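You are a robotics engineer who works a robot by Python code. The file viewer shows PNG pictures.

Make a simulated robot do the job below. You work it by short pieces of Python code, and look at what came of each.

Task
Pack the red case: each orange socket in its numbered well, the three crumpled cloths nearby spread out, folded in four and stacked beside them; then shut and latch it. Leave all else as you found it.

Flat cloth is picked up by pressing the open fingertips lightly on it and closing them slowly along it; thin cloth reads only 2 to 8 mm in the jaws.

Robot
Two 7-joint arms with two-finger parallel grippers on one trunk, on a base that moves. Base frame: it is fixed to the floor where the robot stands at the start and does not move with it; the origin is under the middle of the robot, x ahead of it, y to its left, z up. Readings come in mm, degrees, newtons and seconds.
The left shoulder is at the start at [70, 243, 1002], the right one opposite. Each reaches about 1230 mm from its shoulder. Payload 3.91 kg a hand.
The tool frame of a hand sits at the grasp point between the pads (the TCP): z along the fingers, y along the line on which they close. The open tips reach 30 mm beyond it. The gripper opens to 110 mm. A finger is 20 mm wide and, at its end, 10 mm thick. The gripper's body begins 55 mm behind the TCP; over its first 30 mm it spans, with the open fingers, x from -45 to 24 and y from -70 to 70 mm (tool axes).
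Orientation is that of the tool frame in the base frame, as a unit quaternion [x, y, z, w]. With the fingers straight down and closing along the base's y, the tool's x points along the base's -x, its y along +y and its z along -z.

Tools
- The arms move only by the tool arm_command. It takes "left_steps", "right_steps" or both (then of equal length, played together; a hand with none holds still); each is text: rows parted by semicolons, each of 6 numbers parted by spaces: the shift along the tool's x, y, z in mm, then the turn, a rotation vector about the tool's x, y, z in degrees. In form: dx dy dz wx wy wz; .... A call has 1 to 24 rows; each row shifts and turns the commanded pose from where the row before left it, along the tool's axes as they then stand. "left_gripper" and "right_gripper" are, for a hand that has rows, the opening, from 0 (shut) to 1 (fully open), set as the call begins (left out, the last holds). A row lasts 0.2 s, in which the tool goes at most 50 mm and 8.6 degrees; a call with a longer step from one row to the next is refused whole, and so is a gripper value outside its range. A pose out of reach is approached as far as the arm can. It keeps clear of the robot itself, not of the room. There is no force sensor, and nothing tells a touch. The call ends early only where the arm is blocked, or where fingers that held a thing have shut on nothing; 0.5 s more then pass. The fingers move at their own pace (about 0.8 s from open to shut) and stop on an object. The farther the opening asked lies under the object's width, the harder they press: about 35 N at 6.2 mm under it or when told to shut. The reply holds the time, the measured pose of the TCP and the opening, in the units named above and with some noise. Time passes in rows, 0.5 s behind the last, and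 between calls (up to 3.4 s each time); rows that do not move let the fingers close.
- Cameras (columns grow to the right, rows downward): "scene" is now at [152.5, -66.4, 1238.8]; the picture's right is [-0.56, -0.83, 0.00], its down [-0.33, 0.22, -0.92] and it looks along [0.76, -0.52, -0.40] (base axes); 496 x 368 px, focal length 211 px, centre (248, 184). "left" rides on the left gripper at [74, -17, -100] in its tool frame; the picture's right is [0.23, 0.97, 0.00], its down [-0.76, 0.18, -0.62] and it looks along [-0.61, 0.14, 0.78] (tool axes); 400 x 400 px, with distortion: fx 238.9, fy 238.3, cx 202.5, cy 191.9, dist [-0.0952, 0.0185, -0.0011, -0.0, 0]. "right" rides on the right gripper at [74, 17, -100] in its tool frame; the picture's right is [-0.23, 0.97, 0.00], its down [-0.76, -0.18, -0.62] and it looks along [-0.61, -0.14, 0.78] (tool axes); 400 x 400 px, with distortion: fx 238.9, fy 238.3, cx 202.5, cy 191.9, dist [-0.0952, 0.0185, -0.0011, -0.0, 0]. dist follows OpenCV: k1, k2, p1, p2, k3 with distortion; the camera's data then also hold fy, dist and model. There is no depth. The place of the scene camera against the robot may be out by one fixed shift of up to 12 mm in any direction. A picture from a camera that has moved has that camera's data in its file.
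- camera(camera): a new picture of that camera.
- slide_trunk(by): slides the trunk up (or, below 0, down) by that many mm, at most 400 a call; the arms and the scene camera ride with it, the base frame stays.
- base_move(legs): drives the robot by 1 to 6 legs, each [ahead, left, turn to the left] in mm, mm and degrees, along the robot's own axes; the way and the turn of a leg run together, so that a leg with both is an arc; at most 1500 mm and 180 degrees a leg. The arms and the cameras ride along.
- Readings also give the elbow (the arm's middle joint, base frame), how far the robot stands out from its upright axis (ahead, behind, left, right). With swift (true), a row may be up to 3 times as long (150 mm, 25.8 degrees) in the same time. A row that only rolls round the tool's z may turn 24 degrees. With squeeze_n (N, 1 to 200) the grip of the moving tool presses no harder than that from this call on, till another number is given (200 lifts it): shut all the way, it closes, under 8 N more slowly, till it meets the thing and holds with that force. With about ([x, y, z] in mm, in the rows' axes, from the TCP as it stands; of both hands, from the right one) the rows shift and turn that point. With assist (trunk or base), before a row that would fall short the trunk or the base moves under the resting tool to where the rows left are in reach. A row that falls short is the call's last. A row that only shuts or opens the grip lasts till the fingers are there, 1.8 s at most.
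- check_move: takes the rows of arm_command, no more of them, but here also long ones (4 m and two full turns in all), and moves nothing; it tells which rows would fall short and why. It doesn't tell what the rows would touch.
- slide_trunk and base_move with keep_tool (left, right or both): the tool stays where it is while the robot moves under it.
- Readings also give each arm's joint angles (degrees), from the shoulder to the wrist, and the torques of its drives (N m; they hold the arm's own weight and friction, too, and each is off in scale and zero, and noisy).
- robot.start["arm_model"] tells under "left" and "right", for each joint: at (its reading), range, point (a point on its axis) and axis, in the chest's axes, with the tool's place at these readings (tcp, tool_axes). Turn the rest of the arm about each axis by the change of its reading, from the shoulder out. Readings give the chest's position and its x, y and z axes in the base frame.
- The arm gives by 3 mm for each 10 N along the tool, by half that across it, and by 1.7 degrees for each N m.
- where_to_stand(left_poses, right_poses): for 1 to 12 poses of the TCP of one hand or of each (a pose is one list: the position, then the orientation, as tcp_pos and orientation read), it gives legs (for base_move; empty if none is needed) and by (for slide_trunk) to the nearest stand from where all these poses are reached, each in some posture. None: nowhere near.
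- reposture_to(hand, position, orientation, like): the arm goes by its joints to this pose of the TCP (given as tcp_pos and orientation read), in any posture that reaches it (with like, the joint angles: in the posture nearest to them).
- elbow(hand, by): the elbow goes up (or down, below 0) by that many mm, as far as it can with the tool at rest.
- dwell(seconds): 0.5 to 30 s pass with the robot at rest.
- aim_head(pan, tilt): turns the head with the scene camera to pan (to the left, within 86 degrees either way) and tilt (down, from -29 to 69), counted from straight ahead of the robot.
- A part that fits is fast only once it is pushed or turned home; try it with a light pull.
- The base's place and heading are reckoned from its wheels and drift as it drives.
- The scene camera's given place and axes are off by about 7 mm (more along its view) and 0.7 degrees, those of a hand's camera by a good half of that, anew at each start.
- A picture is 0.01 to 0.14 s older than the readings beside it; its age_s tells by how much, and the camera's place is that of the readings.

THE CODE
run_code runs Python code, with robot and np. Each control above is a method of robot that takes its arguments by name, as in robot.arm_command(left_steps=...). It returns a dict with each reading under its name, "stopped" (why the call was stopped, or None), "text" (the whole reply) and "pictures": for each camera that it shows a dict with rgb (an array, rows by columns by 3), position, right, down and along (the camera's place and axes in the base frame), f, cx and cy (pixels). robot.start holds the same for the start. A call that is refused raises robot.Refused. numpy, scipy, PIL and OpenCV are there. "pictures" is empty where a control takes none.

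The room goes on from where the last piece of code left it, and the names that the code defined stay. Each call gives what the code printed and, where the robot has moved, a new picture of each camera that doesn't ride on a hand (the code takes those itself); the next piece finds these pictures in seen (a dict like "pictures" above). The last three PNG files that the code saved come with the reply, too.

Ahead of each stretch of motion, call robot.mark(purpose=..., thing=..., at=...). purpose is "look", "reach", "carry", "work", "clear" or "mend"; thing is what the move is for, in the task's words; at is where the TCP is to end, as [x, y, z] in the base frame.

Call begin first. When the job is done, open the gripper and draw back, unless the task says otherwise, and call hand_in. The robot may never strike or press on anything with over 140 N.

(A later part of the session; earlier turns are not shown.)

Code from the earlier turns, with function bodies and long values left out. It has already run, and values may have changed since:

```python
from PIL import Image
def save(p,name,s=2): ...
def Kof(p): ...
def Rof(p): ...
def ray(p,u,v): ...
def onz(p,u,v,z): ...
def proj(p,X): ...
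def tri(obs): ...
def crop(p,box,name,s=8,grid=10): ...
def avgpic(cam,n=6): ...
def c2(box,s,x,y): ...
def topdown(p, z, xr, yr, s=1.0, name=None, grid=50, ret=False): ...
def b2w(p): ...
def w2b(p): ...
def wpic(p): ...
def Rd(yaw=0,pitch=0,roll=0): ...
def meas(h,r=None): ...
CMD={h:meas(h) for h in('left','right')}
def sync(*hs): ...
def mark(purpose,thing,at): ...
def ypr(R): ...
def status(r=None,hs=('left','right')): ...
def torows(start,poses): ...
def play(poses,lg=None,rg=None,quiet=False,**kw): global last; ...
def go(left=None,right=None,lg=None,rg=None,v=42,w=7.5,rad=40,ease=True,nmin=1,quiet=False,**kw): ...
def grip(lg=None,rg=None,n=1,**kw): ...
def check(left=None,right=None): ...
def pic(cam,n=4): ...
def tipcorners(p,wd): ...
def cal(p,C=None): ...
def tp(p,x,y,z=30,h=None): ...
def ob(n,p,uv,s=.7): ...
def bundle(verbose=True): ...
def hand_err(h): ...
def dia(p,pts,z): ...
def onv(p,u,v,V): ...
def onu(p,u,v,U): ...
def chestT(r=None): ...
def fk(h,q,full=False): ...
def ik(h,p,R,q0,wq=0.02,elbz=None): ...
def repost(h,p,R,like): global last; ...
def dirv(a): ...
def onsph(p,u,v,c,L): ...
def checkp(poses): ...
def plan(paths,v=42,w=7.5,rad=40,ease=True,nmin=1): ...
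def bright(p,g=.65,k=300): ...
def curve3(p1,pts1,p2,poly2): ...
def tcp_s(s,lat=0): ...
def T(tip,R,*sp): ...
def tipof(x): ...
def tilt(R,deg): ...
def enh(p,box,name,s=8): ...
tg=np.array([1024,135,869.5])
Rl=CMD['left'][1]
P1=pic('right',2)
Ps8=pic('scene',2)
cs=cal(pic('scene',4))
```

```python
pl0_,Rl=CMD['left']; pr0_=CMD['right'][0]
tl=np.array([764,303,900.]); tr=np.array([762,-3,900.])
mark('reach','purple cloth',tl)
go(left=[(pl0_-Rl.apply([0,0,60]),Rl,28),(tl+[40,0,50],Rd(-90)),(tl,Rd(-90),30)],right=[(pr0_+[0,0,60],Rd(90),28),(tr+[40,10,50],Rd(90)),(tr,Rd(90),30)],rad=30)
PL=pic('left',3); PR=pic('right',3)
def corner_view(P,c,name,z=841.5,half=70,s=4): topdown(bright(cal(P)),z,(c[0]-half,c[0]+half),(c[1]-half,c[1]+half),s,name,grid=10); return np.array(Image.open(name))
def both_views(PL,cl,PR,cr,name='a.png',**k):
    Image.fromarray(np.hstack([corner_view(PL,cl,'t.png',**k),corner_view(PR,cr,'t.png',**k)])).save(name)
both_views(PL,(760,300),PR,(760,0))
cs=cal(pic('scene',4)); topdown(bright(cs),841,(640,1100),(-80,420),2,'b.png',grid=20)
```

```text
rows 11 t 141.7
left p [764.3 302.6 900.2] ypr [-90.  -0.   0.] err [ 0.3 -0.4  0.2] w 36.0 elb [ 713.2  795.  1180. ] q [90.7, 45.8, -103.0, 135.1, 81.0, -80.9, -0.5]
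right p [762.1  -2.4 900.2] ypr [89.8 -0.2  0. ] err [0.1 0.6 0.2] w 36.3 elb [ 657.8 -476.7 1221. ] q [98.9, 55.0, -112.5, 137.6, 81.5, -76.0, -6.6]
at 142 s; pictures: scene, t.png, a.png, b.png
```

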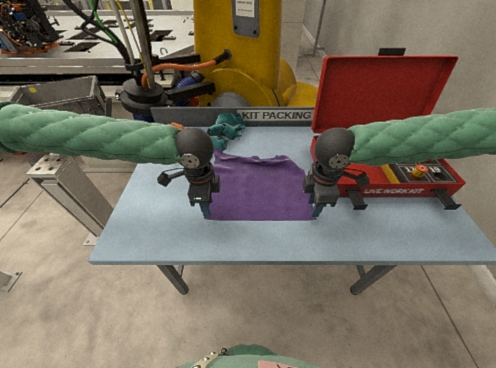

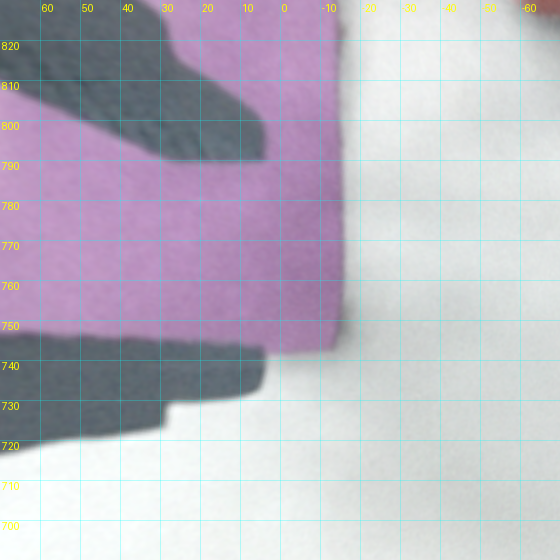

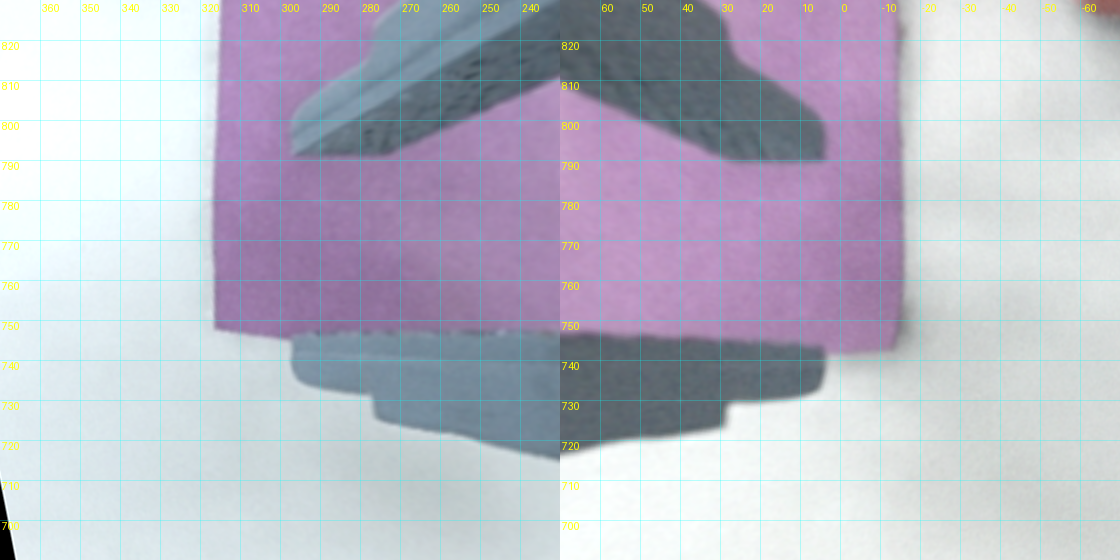

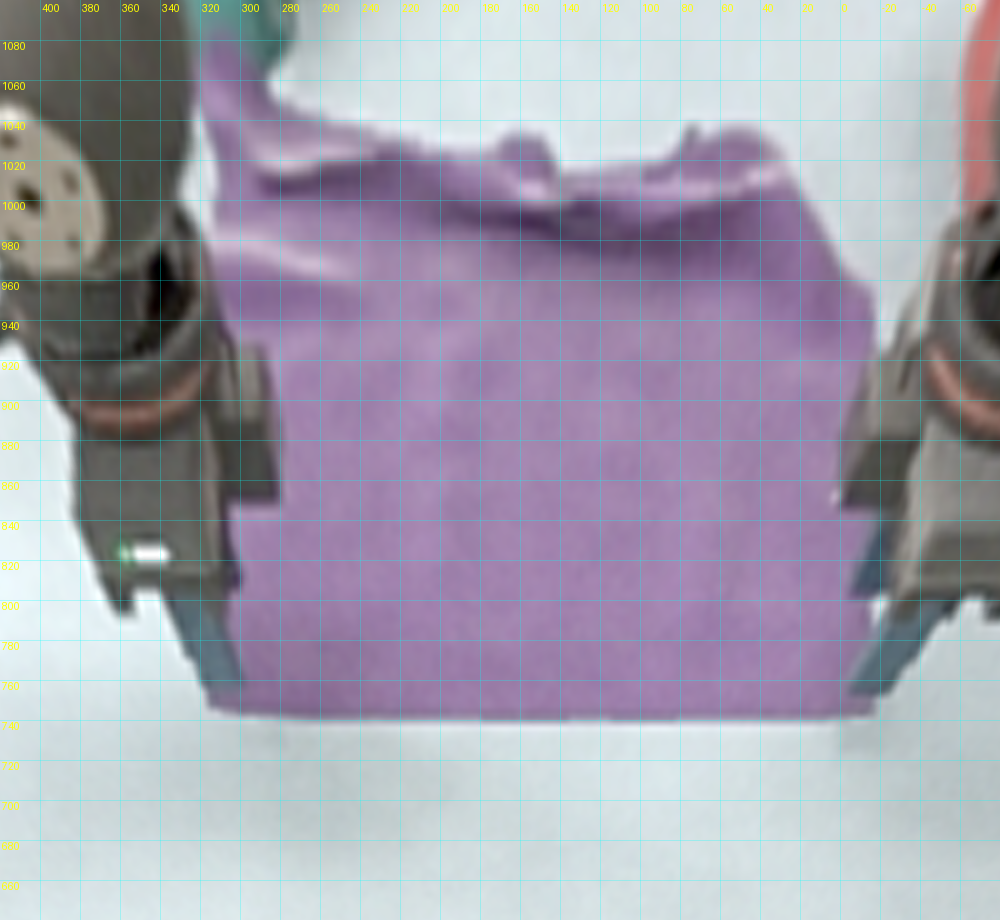

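```python
tl=np.array([768,302,869.]); tr=np.array([764.5,-1,869.])
go(left=[(tl+[0,0,12],Rd(-90),18),(tl,Rd(-90),10)],right=[(tr+[0,0,12],Rd(90),18),(tr,Rd(90),10)],lg=32,rg=32,rad=4)
mark('mend','purple cloth',[960,300,1200])
grip(lg=0,rg=0,squeeze_n=15)
PL=pic('left',2); PR=pic('right',2)
def two(PL,PR,box=(120,80,290,230),name='a.png',s=4):
    ims=[]
    for P in (PL,PR):
        x0,y0,x1,y1=box; ims.append(np.array(Image.fromarray(bright(P)['rgb']).crop(box).resize(((x1-x0)*s,(y1-y0)*s),Image.BICUBIC)))
    Image.fromarray(np.hstack(ims)).save(name)
two(PL,PR)
```

```text
rows 4 t 142.9
left p [769.2 302.  871.9] ypr [-89.9  -0.1   0.1] err [1.2 0.  2.9] w 31.9 elb [ 715.8  791.7 1163. ] q [88.4, 45.4, -104.2, 133.7, 77.9, -79.8, -0.9]
right p [764.3   0.2 871.5] ypr [89.9 -0.  -0.2] err [-0.2  1.2  2.5] w 32.2 elb [ 665.6 -471.6 1205. ] q [96.1, 54.1, -113.5, 136.4, 78.3, -74.7, -6.2]
rows 1 t 145.0
left p [769.2 301.9 871.9] ypr [-90.    0.    0.2] err [ 1.2 -0.1  2.9] w 0.0 elb [ 715.8  791.7 1162. ] q [88.3, 45.4, -104.1, 133.7, 77.9, -79.8, -0.9]
right p [764.6  -0.3 871.6] ypr [90.   0.3 -0. ] err [0.1 0.7 2.6] w 0.0 elb [ 664.4 -472.5 1204. ] q [96.0, 54.3, -113.4, 136.3, 78.5, -74.5, -6.6]
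at 145 s; pictures: scene, a.png
```

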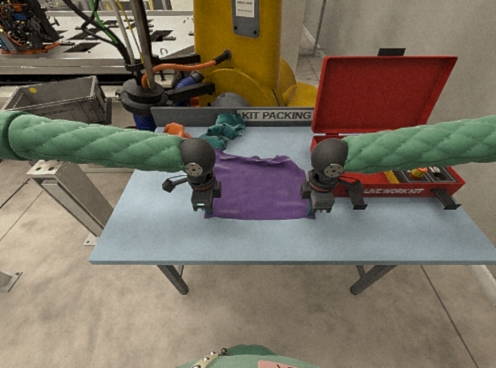

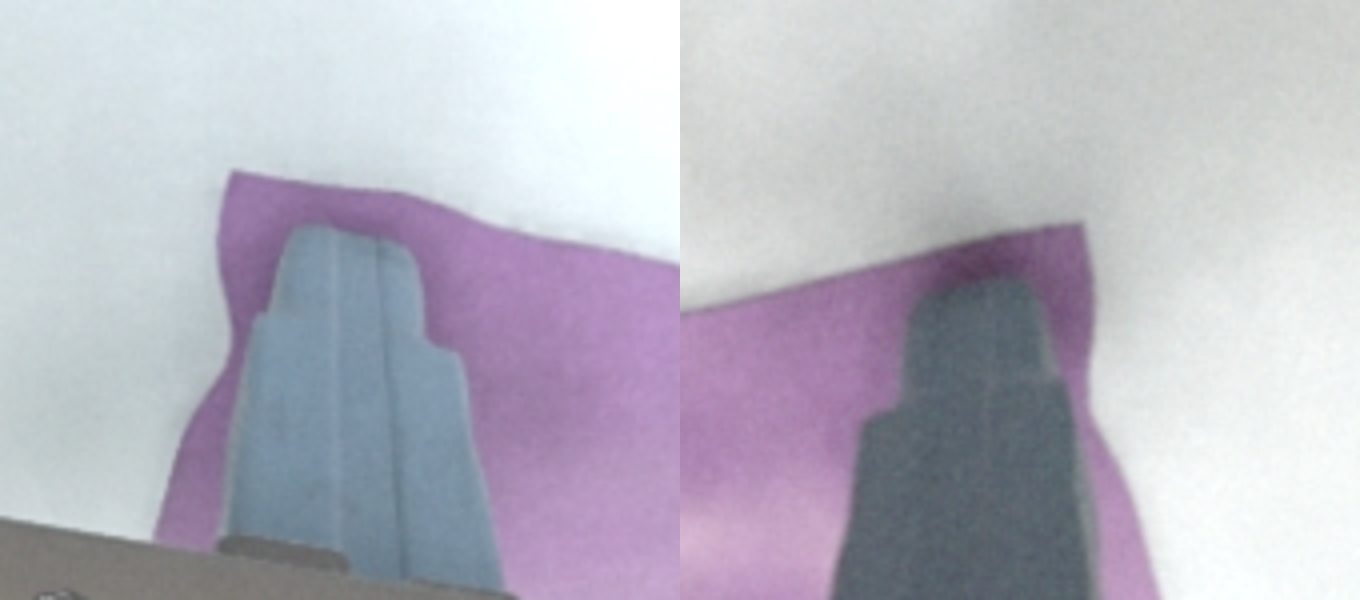

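```python
for h,e in(('left',[1.0,0,0]),('right',[0,.8,0])): CMD[h]=(CMD[h][0]+e,CMD[h][1])
print(onz(cal(PL),120+233/4,80+171/4,841.5),onz(cal(PR),120+(1085-680)/4,80+222/4,841.5))
tl=np.array([784,302,869.]); tr=np.array([781,-1,869.])
mark('mend','purple cloth',tl)
go(left=[(CMD['left'][0]+[2,0,14],Rd(-90),18)],right=[(CMD['right'][0]+[2,0,14],Rd(90),18)],quiet=True)
go(left=[(tl+[0,0,13],Rd(-90),8),(tl,Rd(-90),8)],right=[(tr+[0,0,13],Rd(90),8),(tr,Rd(90),8)],lg=52,rg=52,rad=4)
PL=pic('left',2); PR=pic('right',2); two(PL,PR,name='b.png')
grip(lg=0,rg=0,squeeze_n=20)
PL=pic('left',2); PR=pic('right',2); two(PL,PR)
```

```text
[750.4 315.5 841.5] [745.1 -15.6 841.5]
rows 5 t 147.1
left p [783.9 301.7 872. ] ypr [-90.   -0.2   0. ] err [-0.1 -0.3  3. ] w 52.4 elb [ 718.4  788.3 1166. ] q [88.8, 45.0, -104.4, 131.9, 78.6, -79.5, -2.3]
right p [781.2  -1.  871.5] ypr [90. -0.  0.] err [ 0.2 -0.   2.5] w 52.4 elb [ 668.8 -469.  1208. ] q [96.4, 53.7, -113.5, 134.4, 79.3, -74.3, -8.1]
rows 1 t 150.0
left p [784.1 302.2 872. ] ypr [-90.1  -0.2   0. ] err [0.1 0.2 3. ] w 11.2 elb [ 717.7  789.4 1165. ] q [88.7, 45.1, -104.2, 131.9, 78.6, -79.5, -2.5]
right p [781.3  -1.  871.5] ypr [90.   0.2 -0.1] err [ 0.3 -0.   2.5] w 2.5 elb [ 667.7 -469.9 1207. ] q [96.2, 53.9, -113.3, 134.4, 79.2, -74.2, -8.2]
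at 150 s; pictures: scene, b.png, a.png
```

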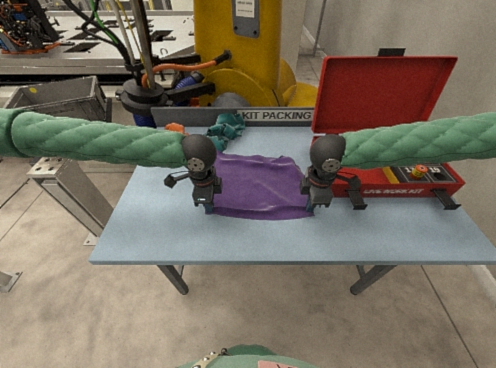

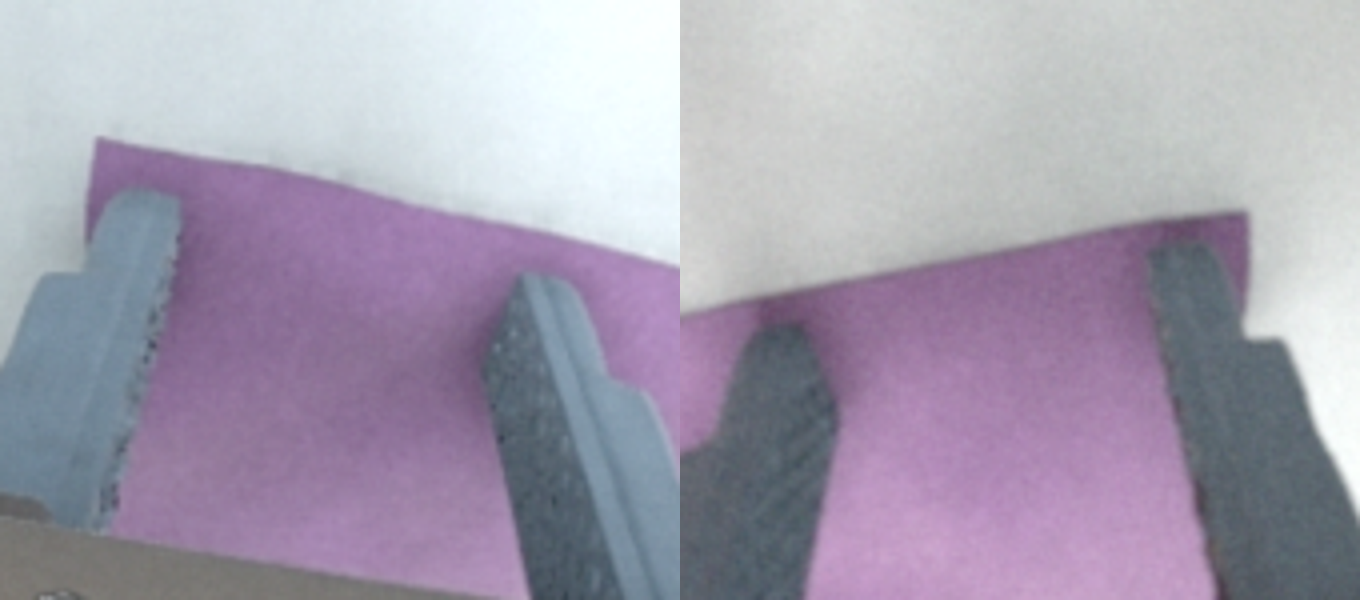

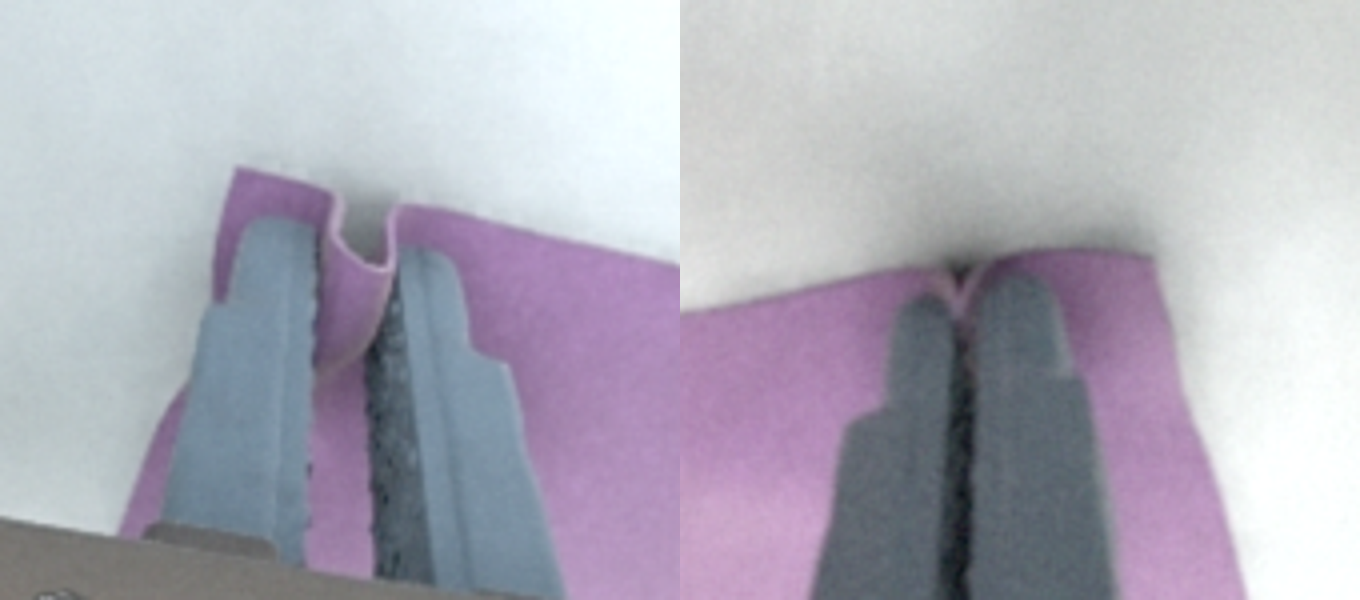

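```python
mark('mend','purple cloth',[985,317,1185])
go(left=[T([830,306,930],Rd(-90),25),T([985,317,1155],Rd(-90),36)],right=[T([827,4,930],Rd(90),25),T([985,15,1155],Rd(90),36)],ease='soft',rad=50)
Ps8=pic('scene',1); crop(bright(Ps8),(170,30,340,210),'a.png',6)
PL=pic('left',1); PR=pic('right',1); two(PL,PR,(0,0,400,260),'b.png',2)
```

```text
rows 16 t 153.7
left p [ 985.2  317.3 1185.2] ypr [-90.1  -0.2  -0.1] err [0.2 0.3 0.2] w 2.8 elb [ 729.9  750.6 1313. ] q [107.3, 39.8, -90.5, 104.4, 105.1, -96.8, -25.1]
right p [ 985.3   14.7 1185.4] ypr [90.   0.2 -0. ] err [ 0.3 -0.3  0.4] w 2.5 elb [ 699.9 -404.4 1346. ] q [114.1, 44.3, -99.2, 105.8, 108.2, -92.5, -28.9]
at 155 s; pictures: scene, a.png, b.png
```

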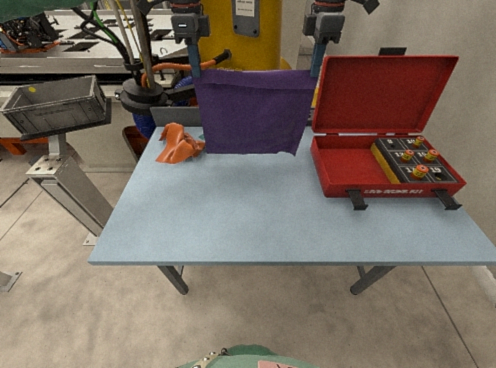

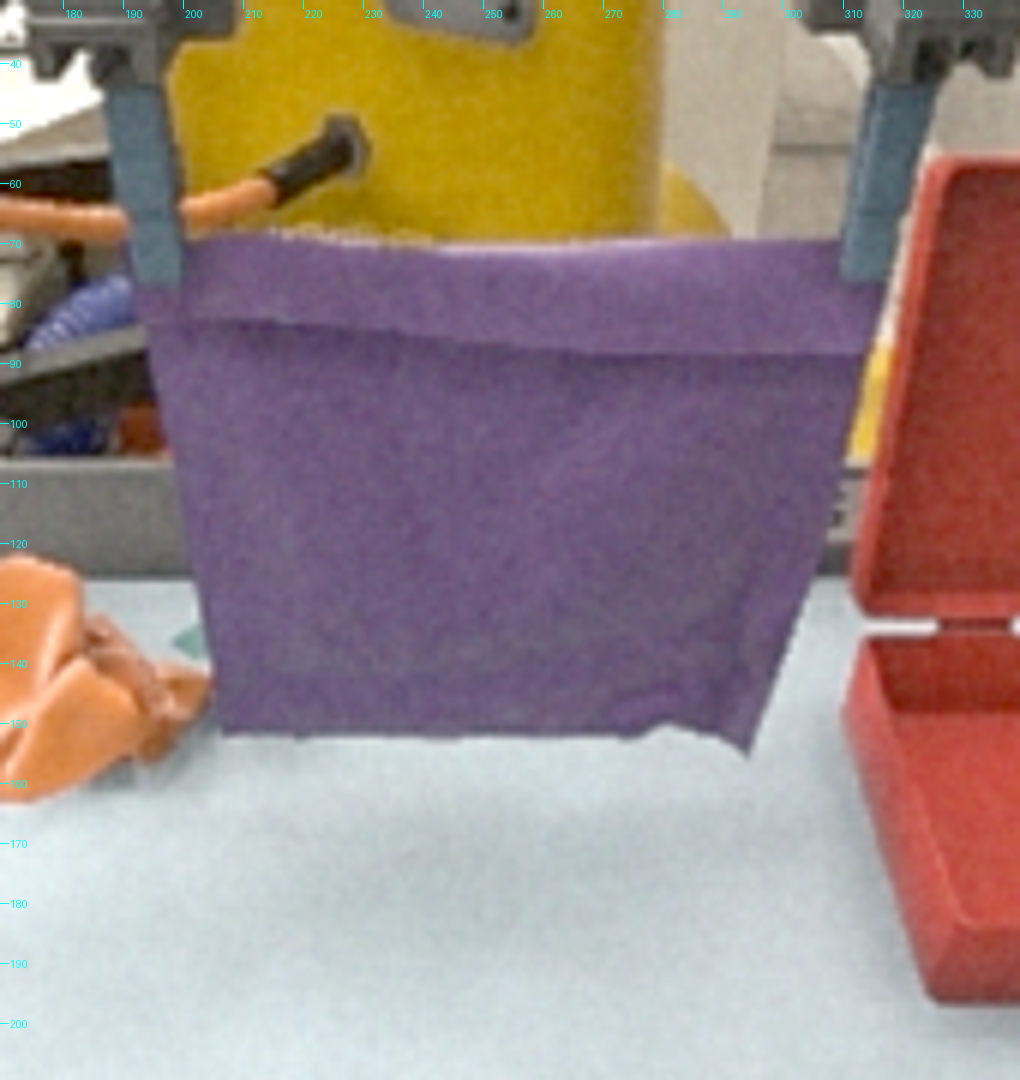

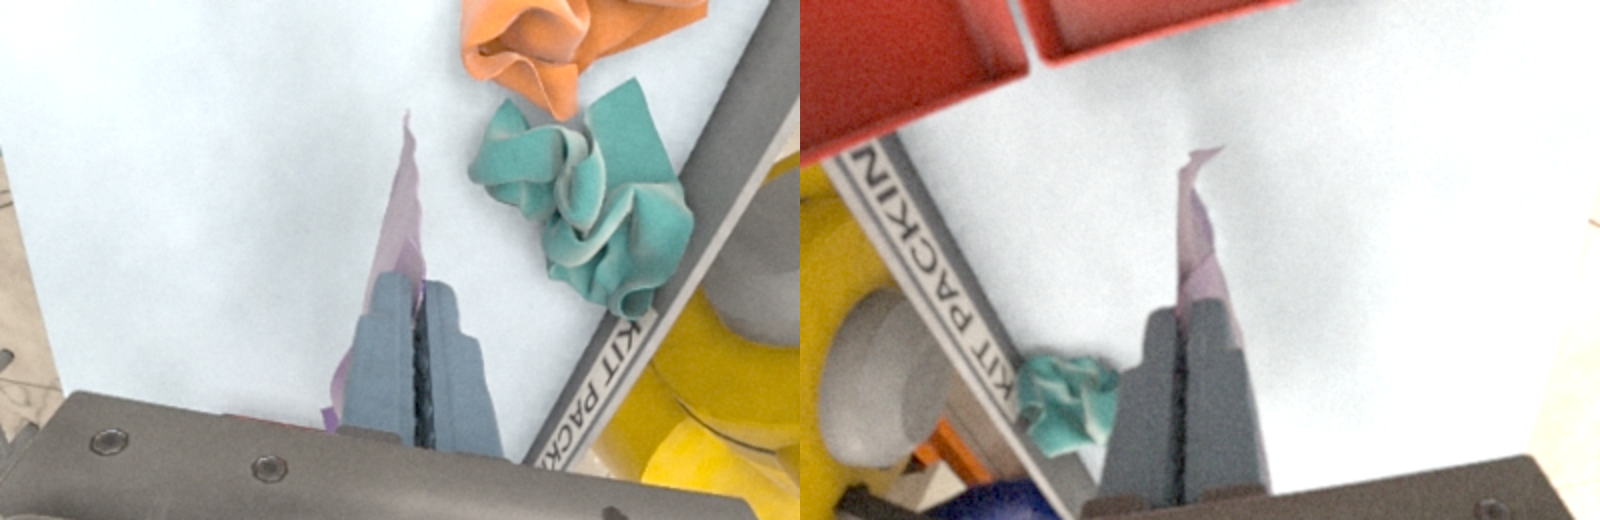

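```python
def LR(u,z,vl,vr,tl=0,*sp): return T([u,vl,z],tilt(Rd(-90),tl),*sp),T([u,vr,z],tilt(Rd(90),tl),*sp)
def go2(wps,**k): return go(left=[w[0] for w in wps],right=[w[1] for w in wps],**k)
mark('mend','purple cloth',[768,317,872])
go2([LR(1015,1128,317,15,0,25),LR(980,1078,317,15,-3,30),LR(748,888,317,15,-20,32),LR(768,851,317,15,-8,14)],rad=18)
PL=pic('left',2); PR=pic('right',2); two(PL,PR,(60,40,360,240),'b.png',3)
Ps8=pic('scene',3); crop(bright(Ps8),(170,120,340,260),'a.png',6)
```

```text
rows 17 t 158.4
left p [771.9 317.1 881. ] ypr [-90.    0.1  -8.2] err [-0.3  0.1  0.3] w 2.8 elb [ 707.   801.8 1169. ] q [89.1, 46.8, -103.5, 130.9, 87.9, -80.6, -6.8]
right p [772.2  14.8 880.7] ypr [89.8 -0.1  8.2] err [-0.  -0.2 -0. ] w 2.5 elb [ 684.8 -453.8 1213. ] q [96.7, 51.3, -112.5, 132.3, 89.3, -75.8, -10.1]
at 158 s; pictures: scene, b.png, a.png
```

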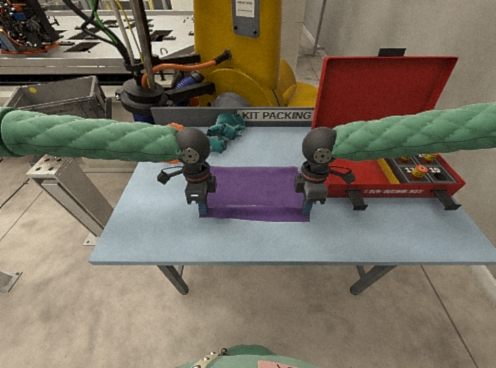

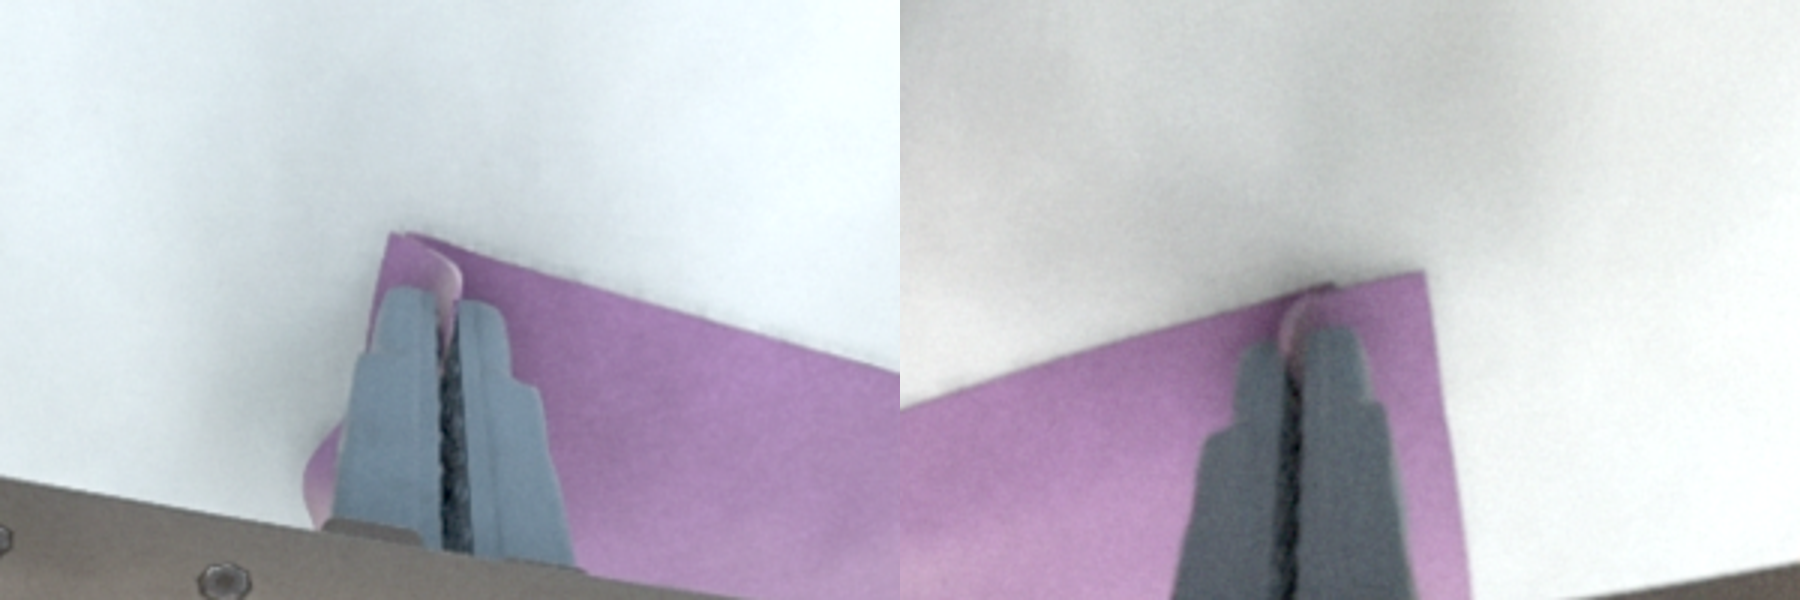

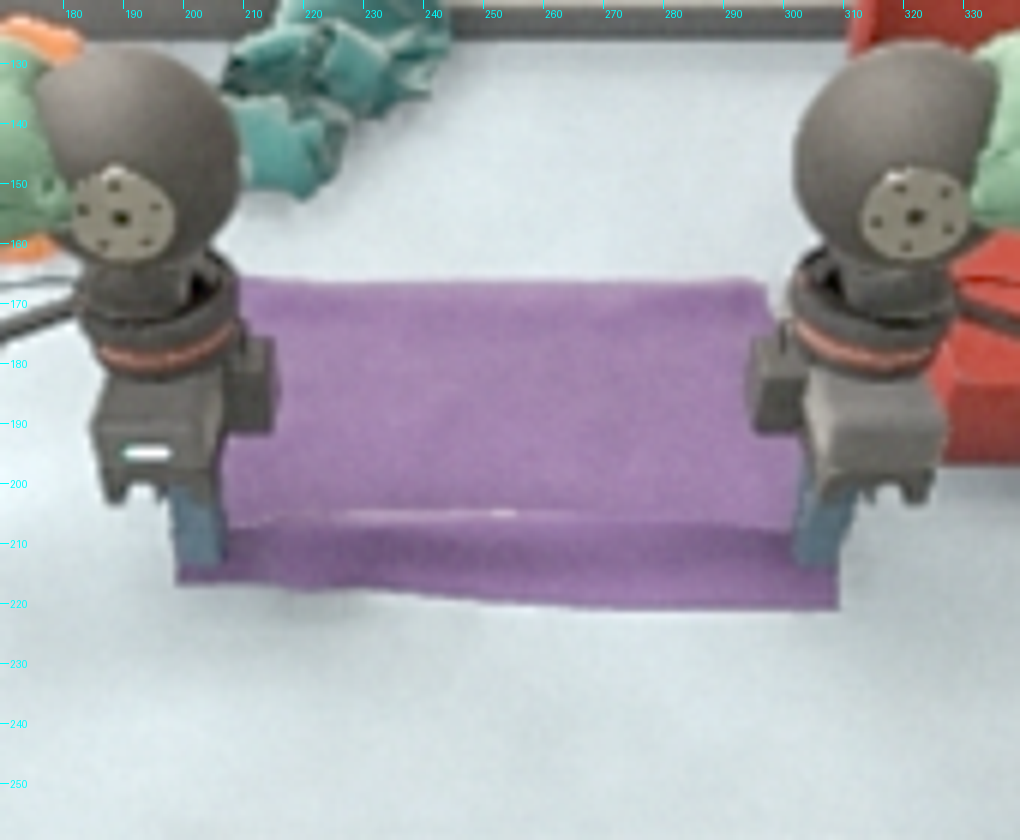

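```python
Ps8=pic('scene',10); topdown(bright(cal(Ps8)),841,(640,1100),(-80,420),2,'a.png',grid=20)
PL=pic('left',4); PR=pic('right',4); two(PL,PR,(0,0,400,260),'b.png',2)
enh(Ps8,(200,155,305,190),'c.png',12)
```

```text
at 158 s; pictures: a.png, b.png, c.png
```

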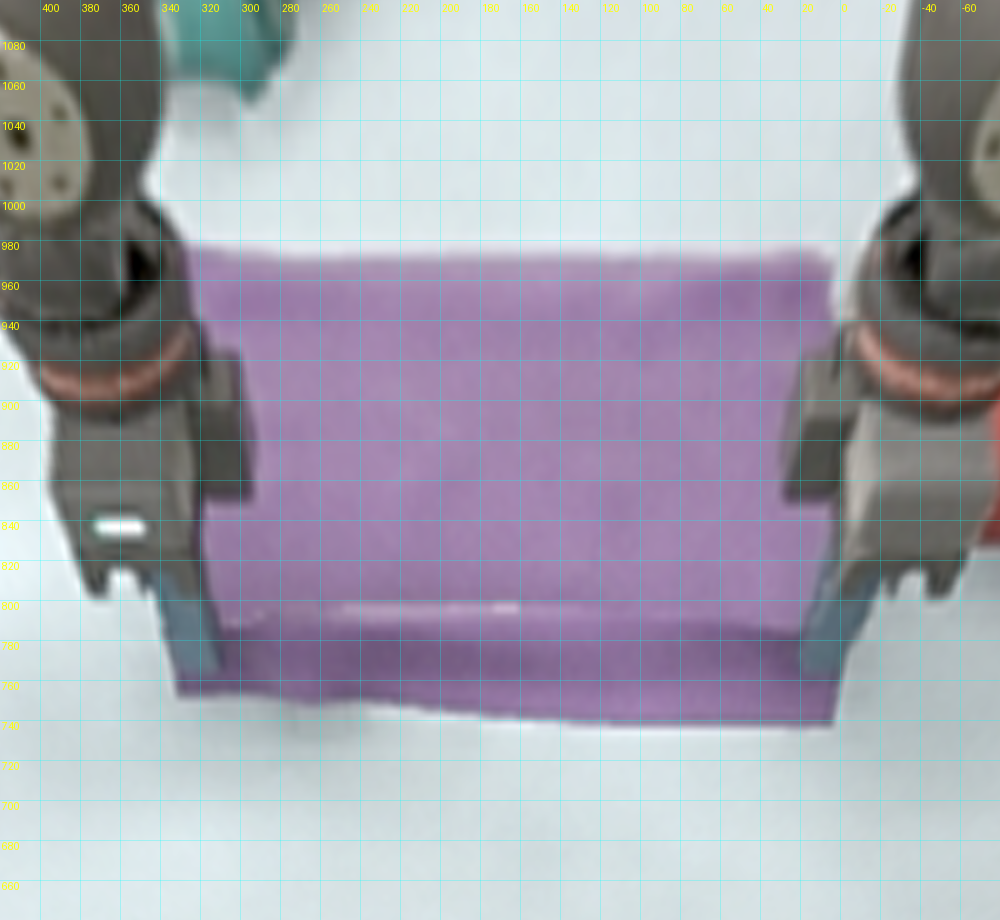

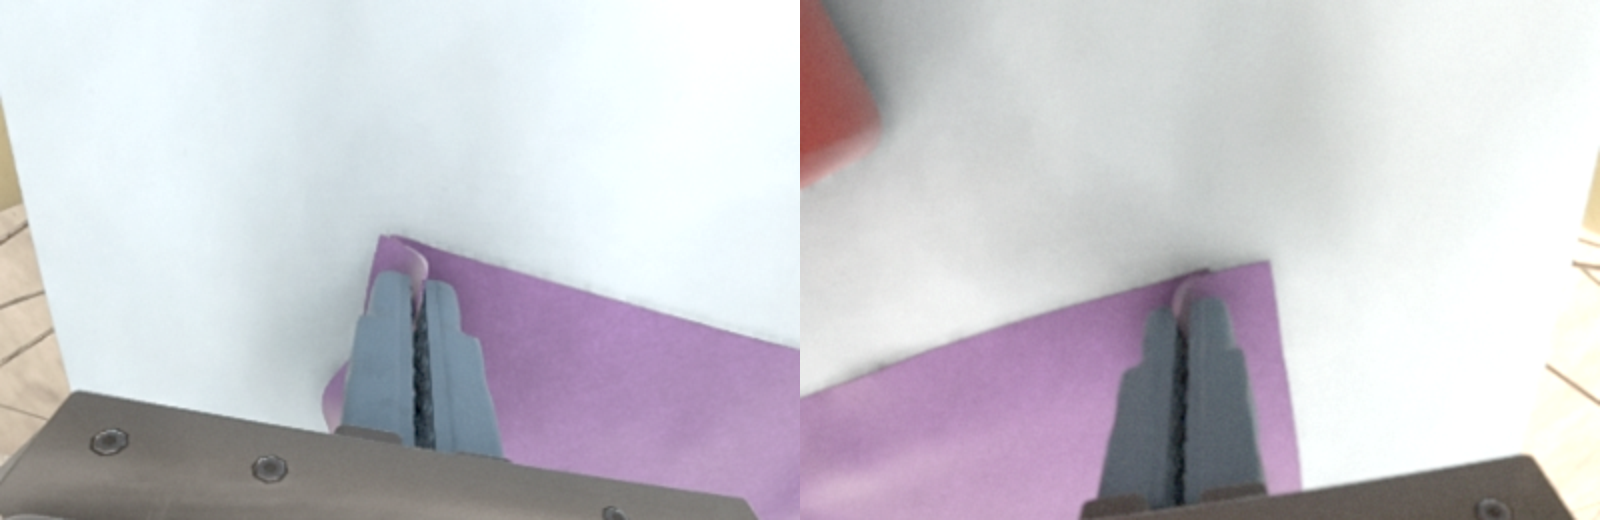

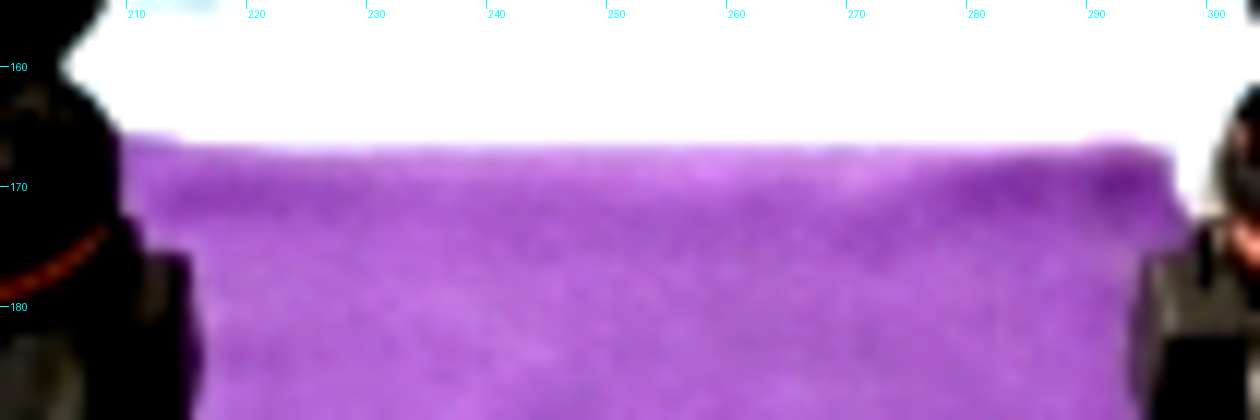

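```python
mark('mend','purple cloth',[1025,317,1170])
go2([LR(820,930,317,15,0,35),LR(1025,1140,317,15,0,40)],ease='soft',rad=50)
Ps8=pic('scene',1); crop(bright(Ps8),(170,50,340,200),'a.png',5)
```

```text
rows 14 t 161.8
left p [1025.1  317.4 1170.4] ypr [-90.1  -0.1  -0.2] err [0.1 0.4 0.4] w 2.8 elb [ 743.1  734.9 1305. ] q [106.0, 37.9, -91.3, 99.3, 103.5, -96.2, -28.6]
right p [1025.2   14.5 1170.1] ypr [89.9 -0.2  0.1] err [ 0.2 -0.5  0.1] w 2.5 elb [ 716.  -388.2 1341. ] q [112.8, 42.0, -100.4, 100.7, 106.9, -91.9, -32.0]
at 162 s; pictures: scene, a.png
```

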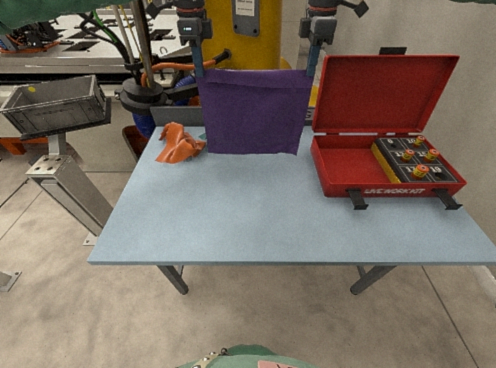

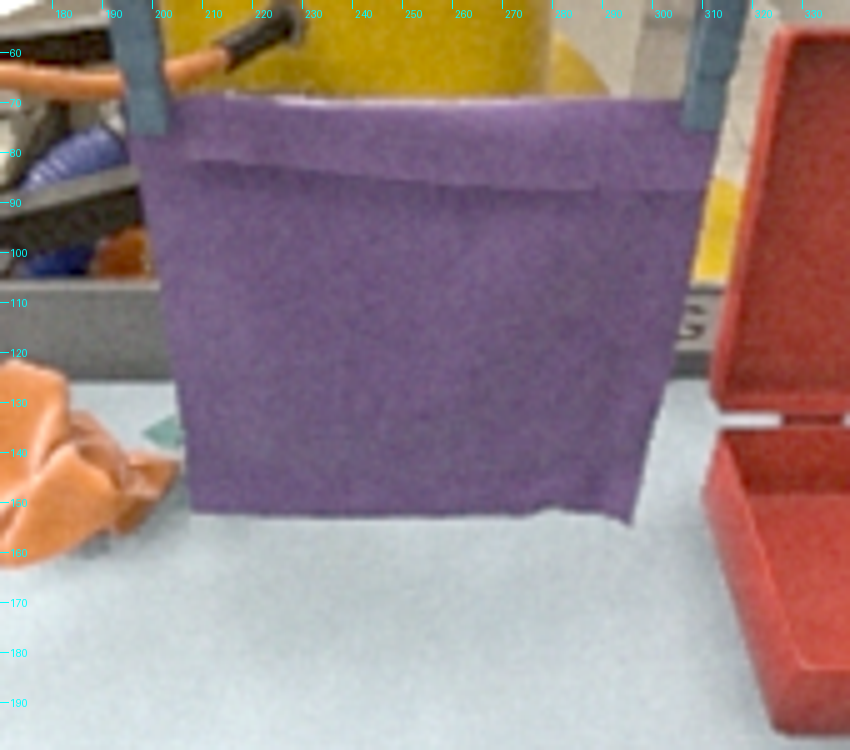

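```python
cs=cal(pic('scene',2)); print(onu(cs,250,152.7,1025))
mark('mend','purple cloth',[756,317,880])
go2([LR(985,1122,317,15,0,25),LR(925,1075,317,15,-3,30),LR(738,887,317,15,-20,32),LR(756,850,317,15,-8,14)],rad=18)
Ps8=pic('scene',4); topdown(bright(cal(Ps8)),841,(640,1100),(-80,420),2,'a.png',grid=20)
```

```text
[1025.   177.   859.6]
rows 16 t 168.5
left p [759.8 317.2 880. ] ypr [-90.1  -0.2  -8.1] err [-0.4  0.2  0.3] w 2.8 elb [ 705.2  804.  1165. ] q [88.9, 47.1, -103.3, 132.4, 87.5, -80.9, -5.6]
right p [760.3  15.1 880.9] ypr [89.9  0.1  7.9] err [0.1 0.1 1.2] w 2.5 elb [ 682.4 -456.6 1212. ] q [97.1, 51.8, -112.7, 133.9, 88.8, -75.7, -8.9]
at 168 s; pictures: scene, a.png
```

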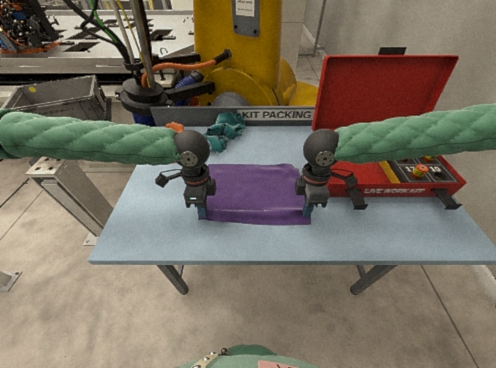

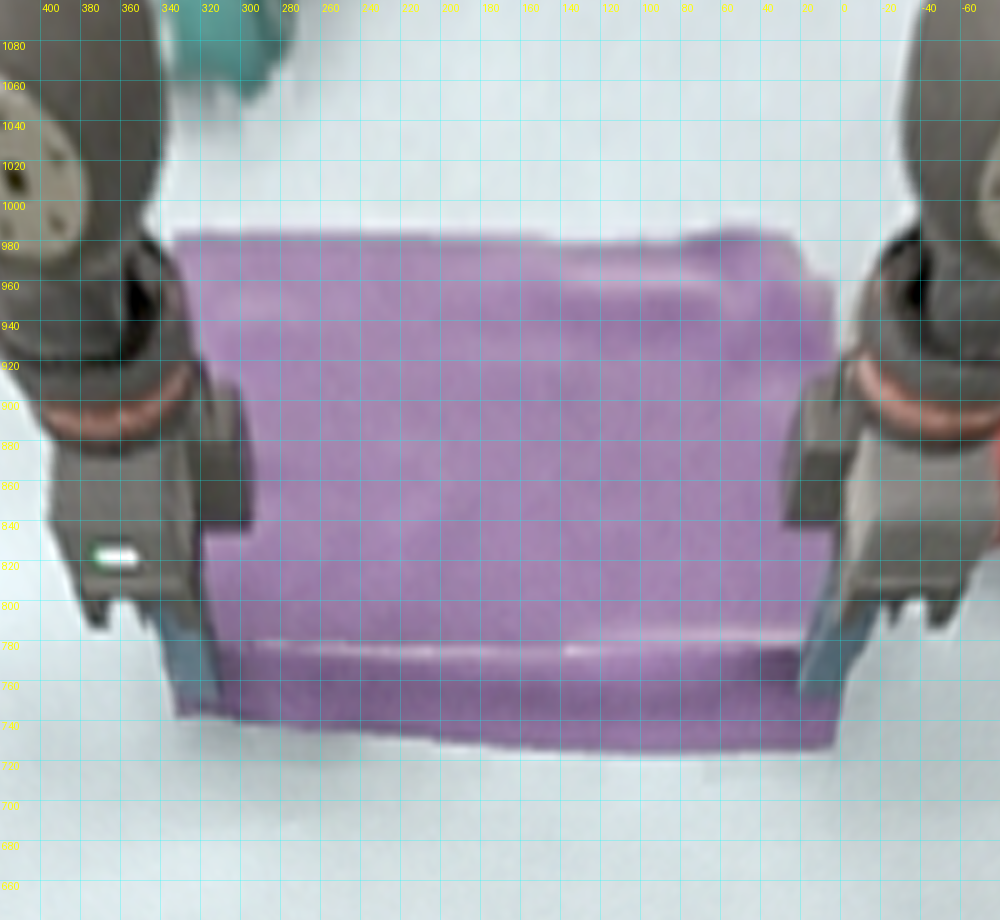

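```python
mark('work','purple cloth',[715,317,870])
go2([LR(758,839.5,317,15,0,7)],quiet=True)
grip(lg=50,rg=50)
PL=pic('left',2); PR=pic('right',2); two(PL,PR,(60,40,360,240),'b.png',3)
```

```text
rows 1 t 170.2
left p [758.6 317.1 873.2] ypr [-90.   -0.1  -0.2] err [0.6 0.1 3.7] w 49.9 elb [ 703.4  805.3 1166. ] q [89.0, 47.3, -105.0, 135.3, 78.0, -79.6, -1.3]
right p [758.9  15.  872.9] ypr [90.   0.2  0.2] err [0.9 0.  3.4] w 49.9 elb [ 678.  -460.1 1208. ] q [96.4, 52.3, -113.6, 136.8, 78.8, -74.3, -4.3]
at 170 s; pictures: scene, b.png
```

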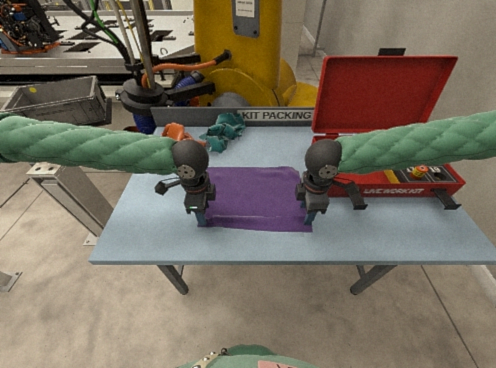

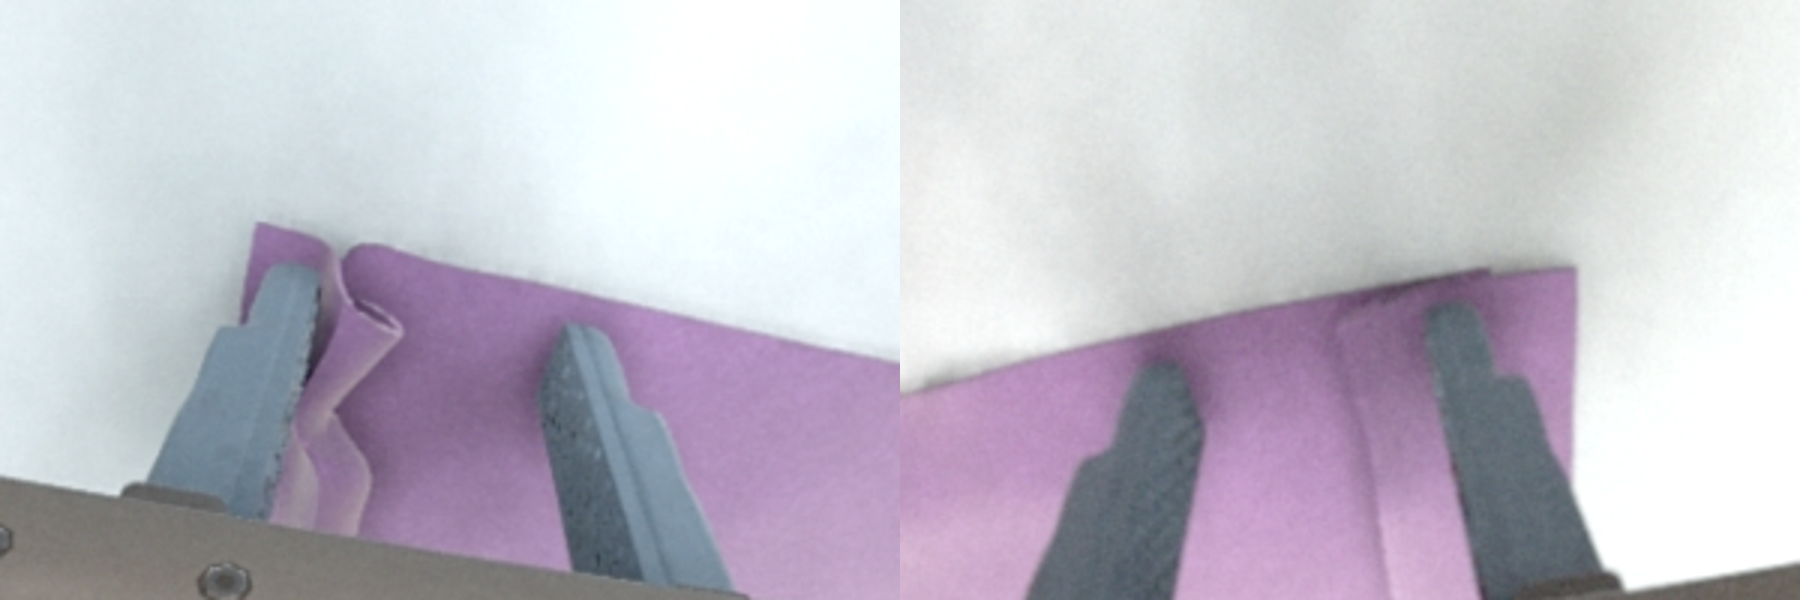

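```python
mark('mend','purple cloth',[725,317,869])
go(left=[T([757,317,849],Rd(-90),10),T([754,317,849],Rd(-90),10),T([754,317,838.5],Rd(-90),8)],right=[T([758,15,849],Rd(90),10),T([742,15,849],Rd(90),10),T([742,15,838.5],Rd(90),8)],rad=3)
go(left=[T([726,317,838.5],Rd(-90),10)],right=[T([716,15,838.5],Rd(90),10)],lg=96,rg=92,ease=False)
PL=pic('left',2); PR=pic('right',2); two(PL,PR,(60,40,360,240),'b.png',3)
Ps8=pic('scene',4); topdown(bright(cal(Ps8)),841,(600,1060),(-80,420),2,'a.png',grid=20)
```

```text
rows 5 t 171.6
left p [753.6 317.2 872.9] ypr [-90.1  -0.2  -0.3] err [-0.4  0.2  4.4] w 50.2 elb [ 702.5  806.4 1165. ] q [88.7, 47.4, -104.9, 135.8, 77.7, -79.8, -1.0]
right p [741.6  14.6 872. ] ypr [90.   0.2  0.2] err [-0.4 -0.4  3.5] w 50.2 elb [ 676.8 -461.9 1208. ] q [96.5, 52.6, -114.5, 138.7, 77.7, -74.2, -2.6]
rows 3 t 172.8
left p [726.5 317.4 871.9] ypr [-90.1  -0.2   0. ] err [0.5 0.4 3.4] w 95.8 elb [ 699.8  808.7 1159. ] q [88.0, 47.9, -105.1, 139.0, 76.1, -80.3, 2.0]
right p [716.3  15.1 871.5] ypr [90.   0.2 -0. ] err [0.3 0.1 3. ] w 91.8 elb [ 673.4 -464.5 1204. ] q [95.9, 53.0, -114.6, 141.7, 75.9, -74.9, 0.3]
at 173 s; pictures: scene, b.png, a.png
```

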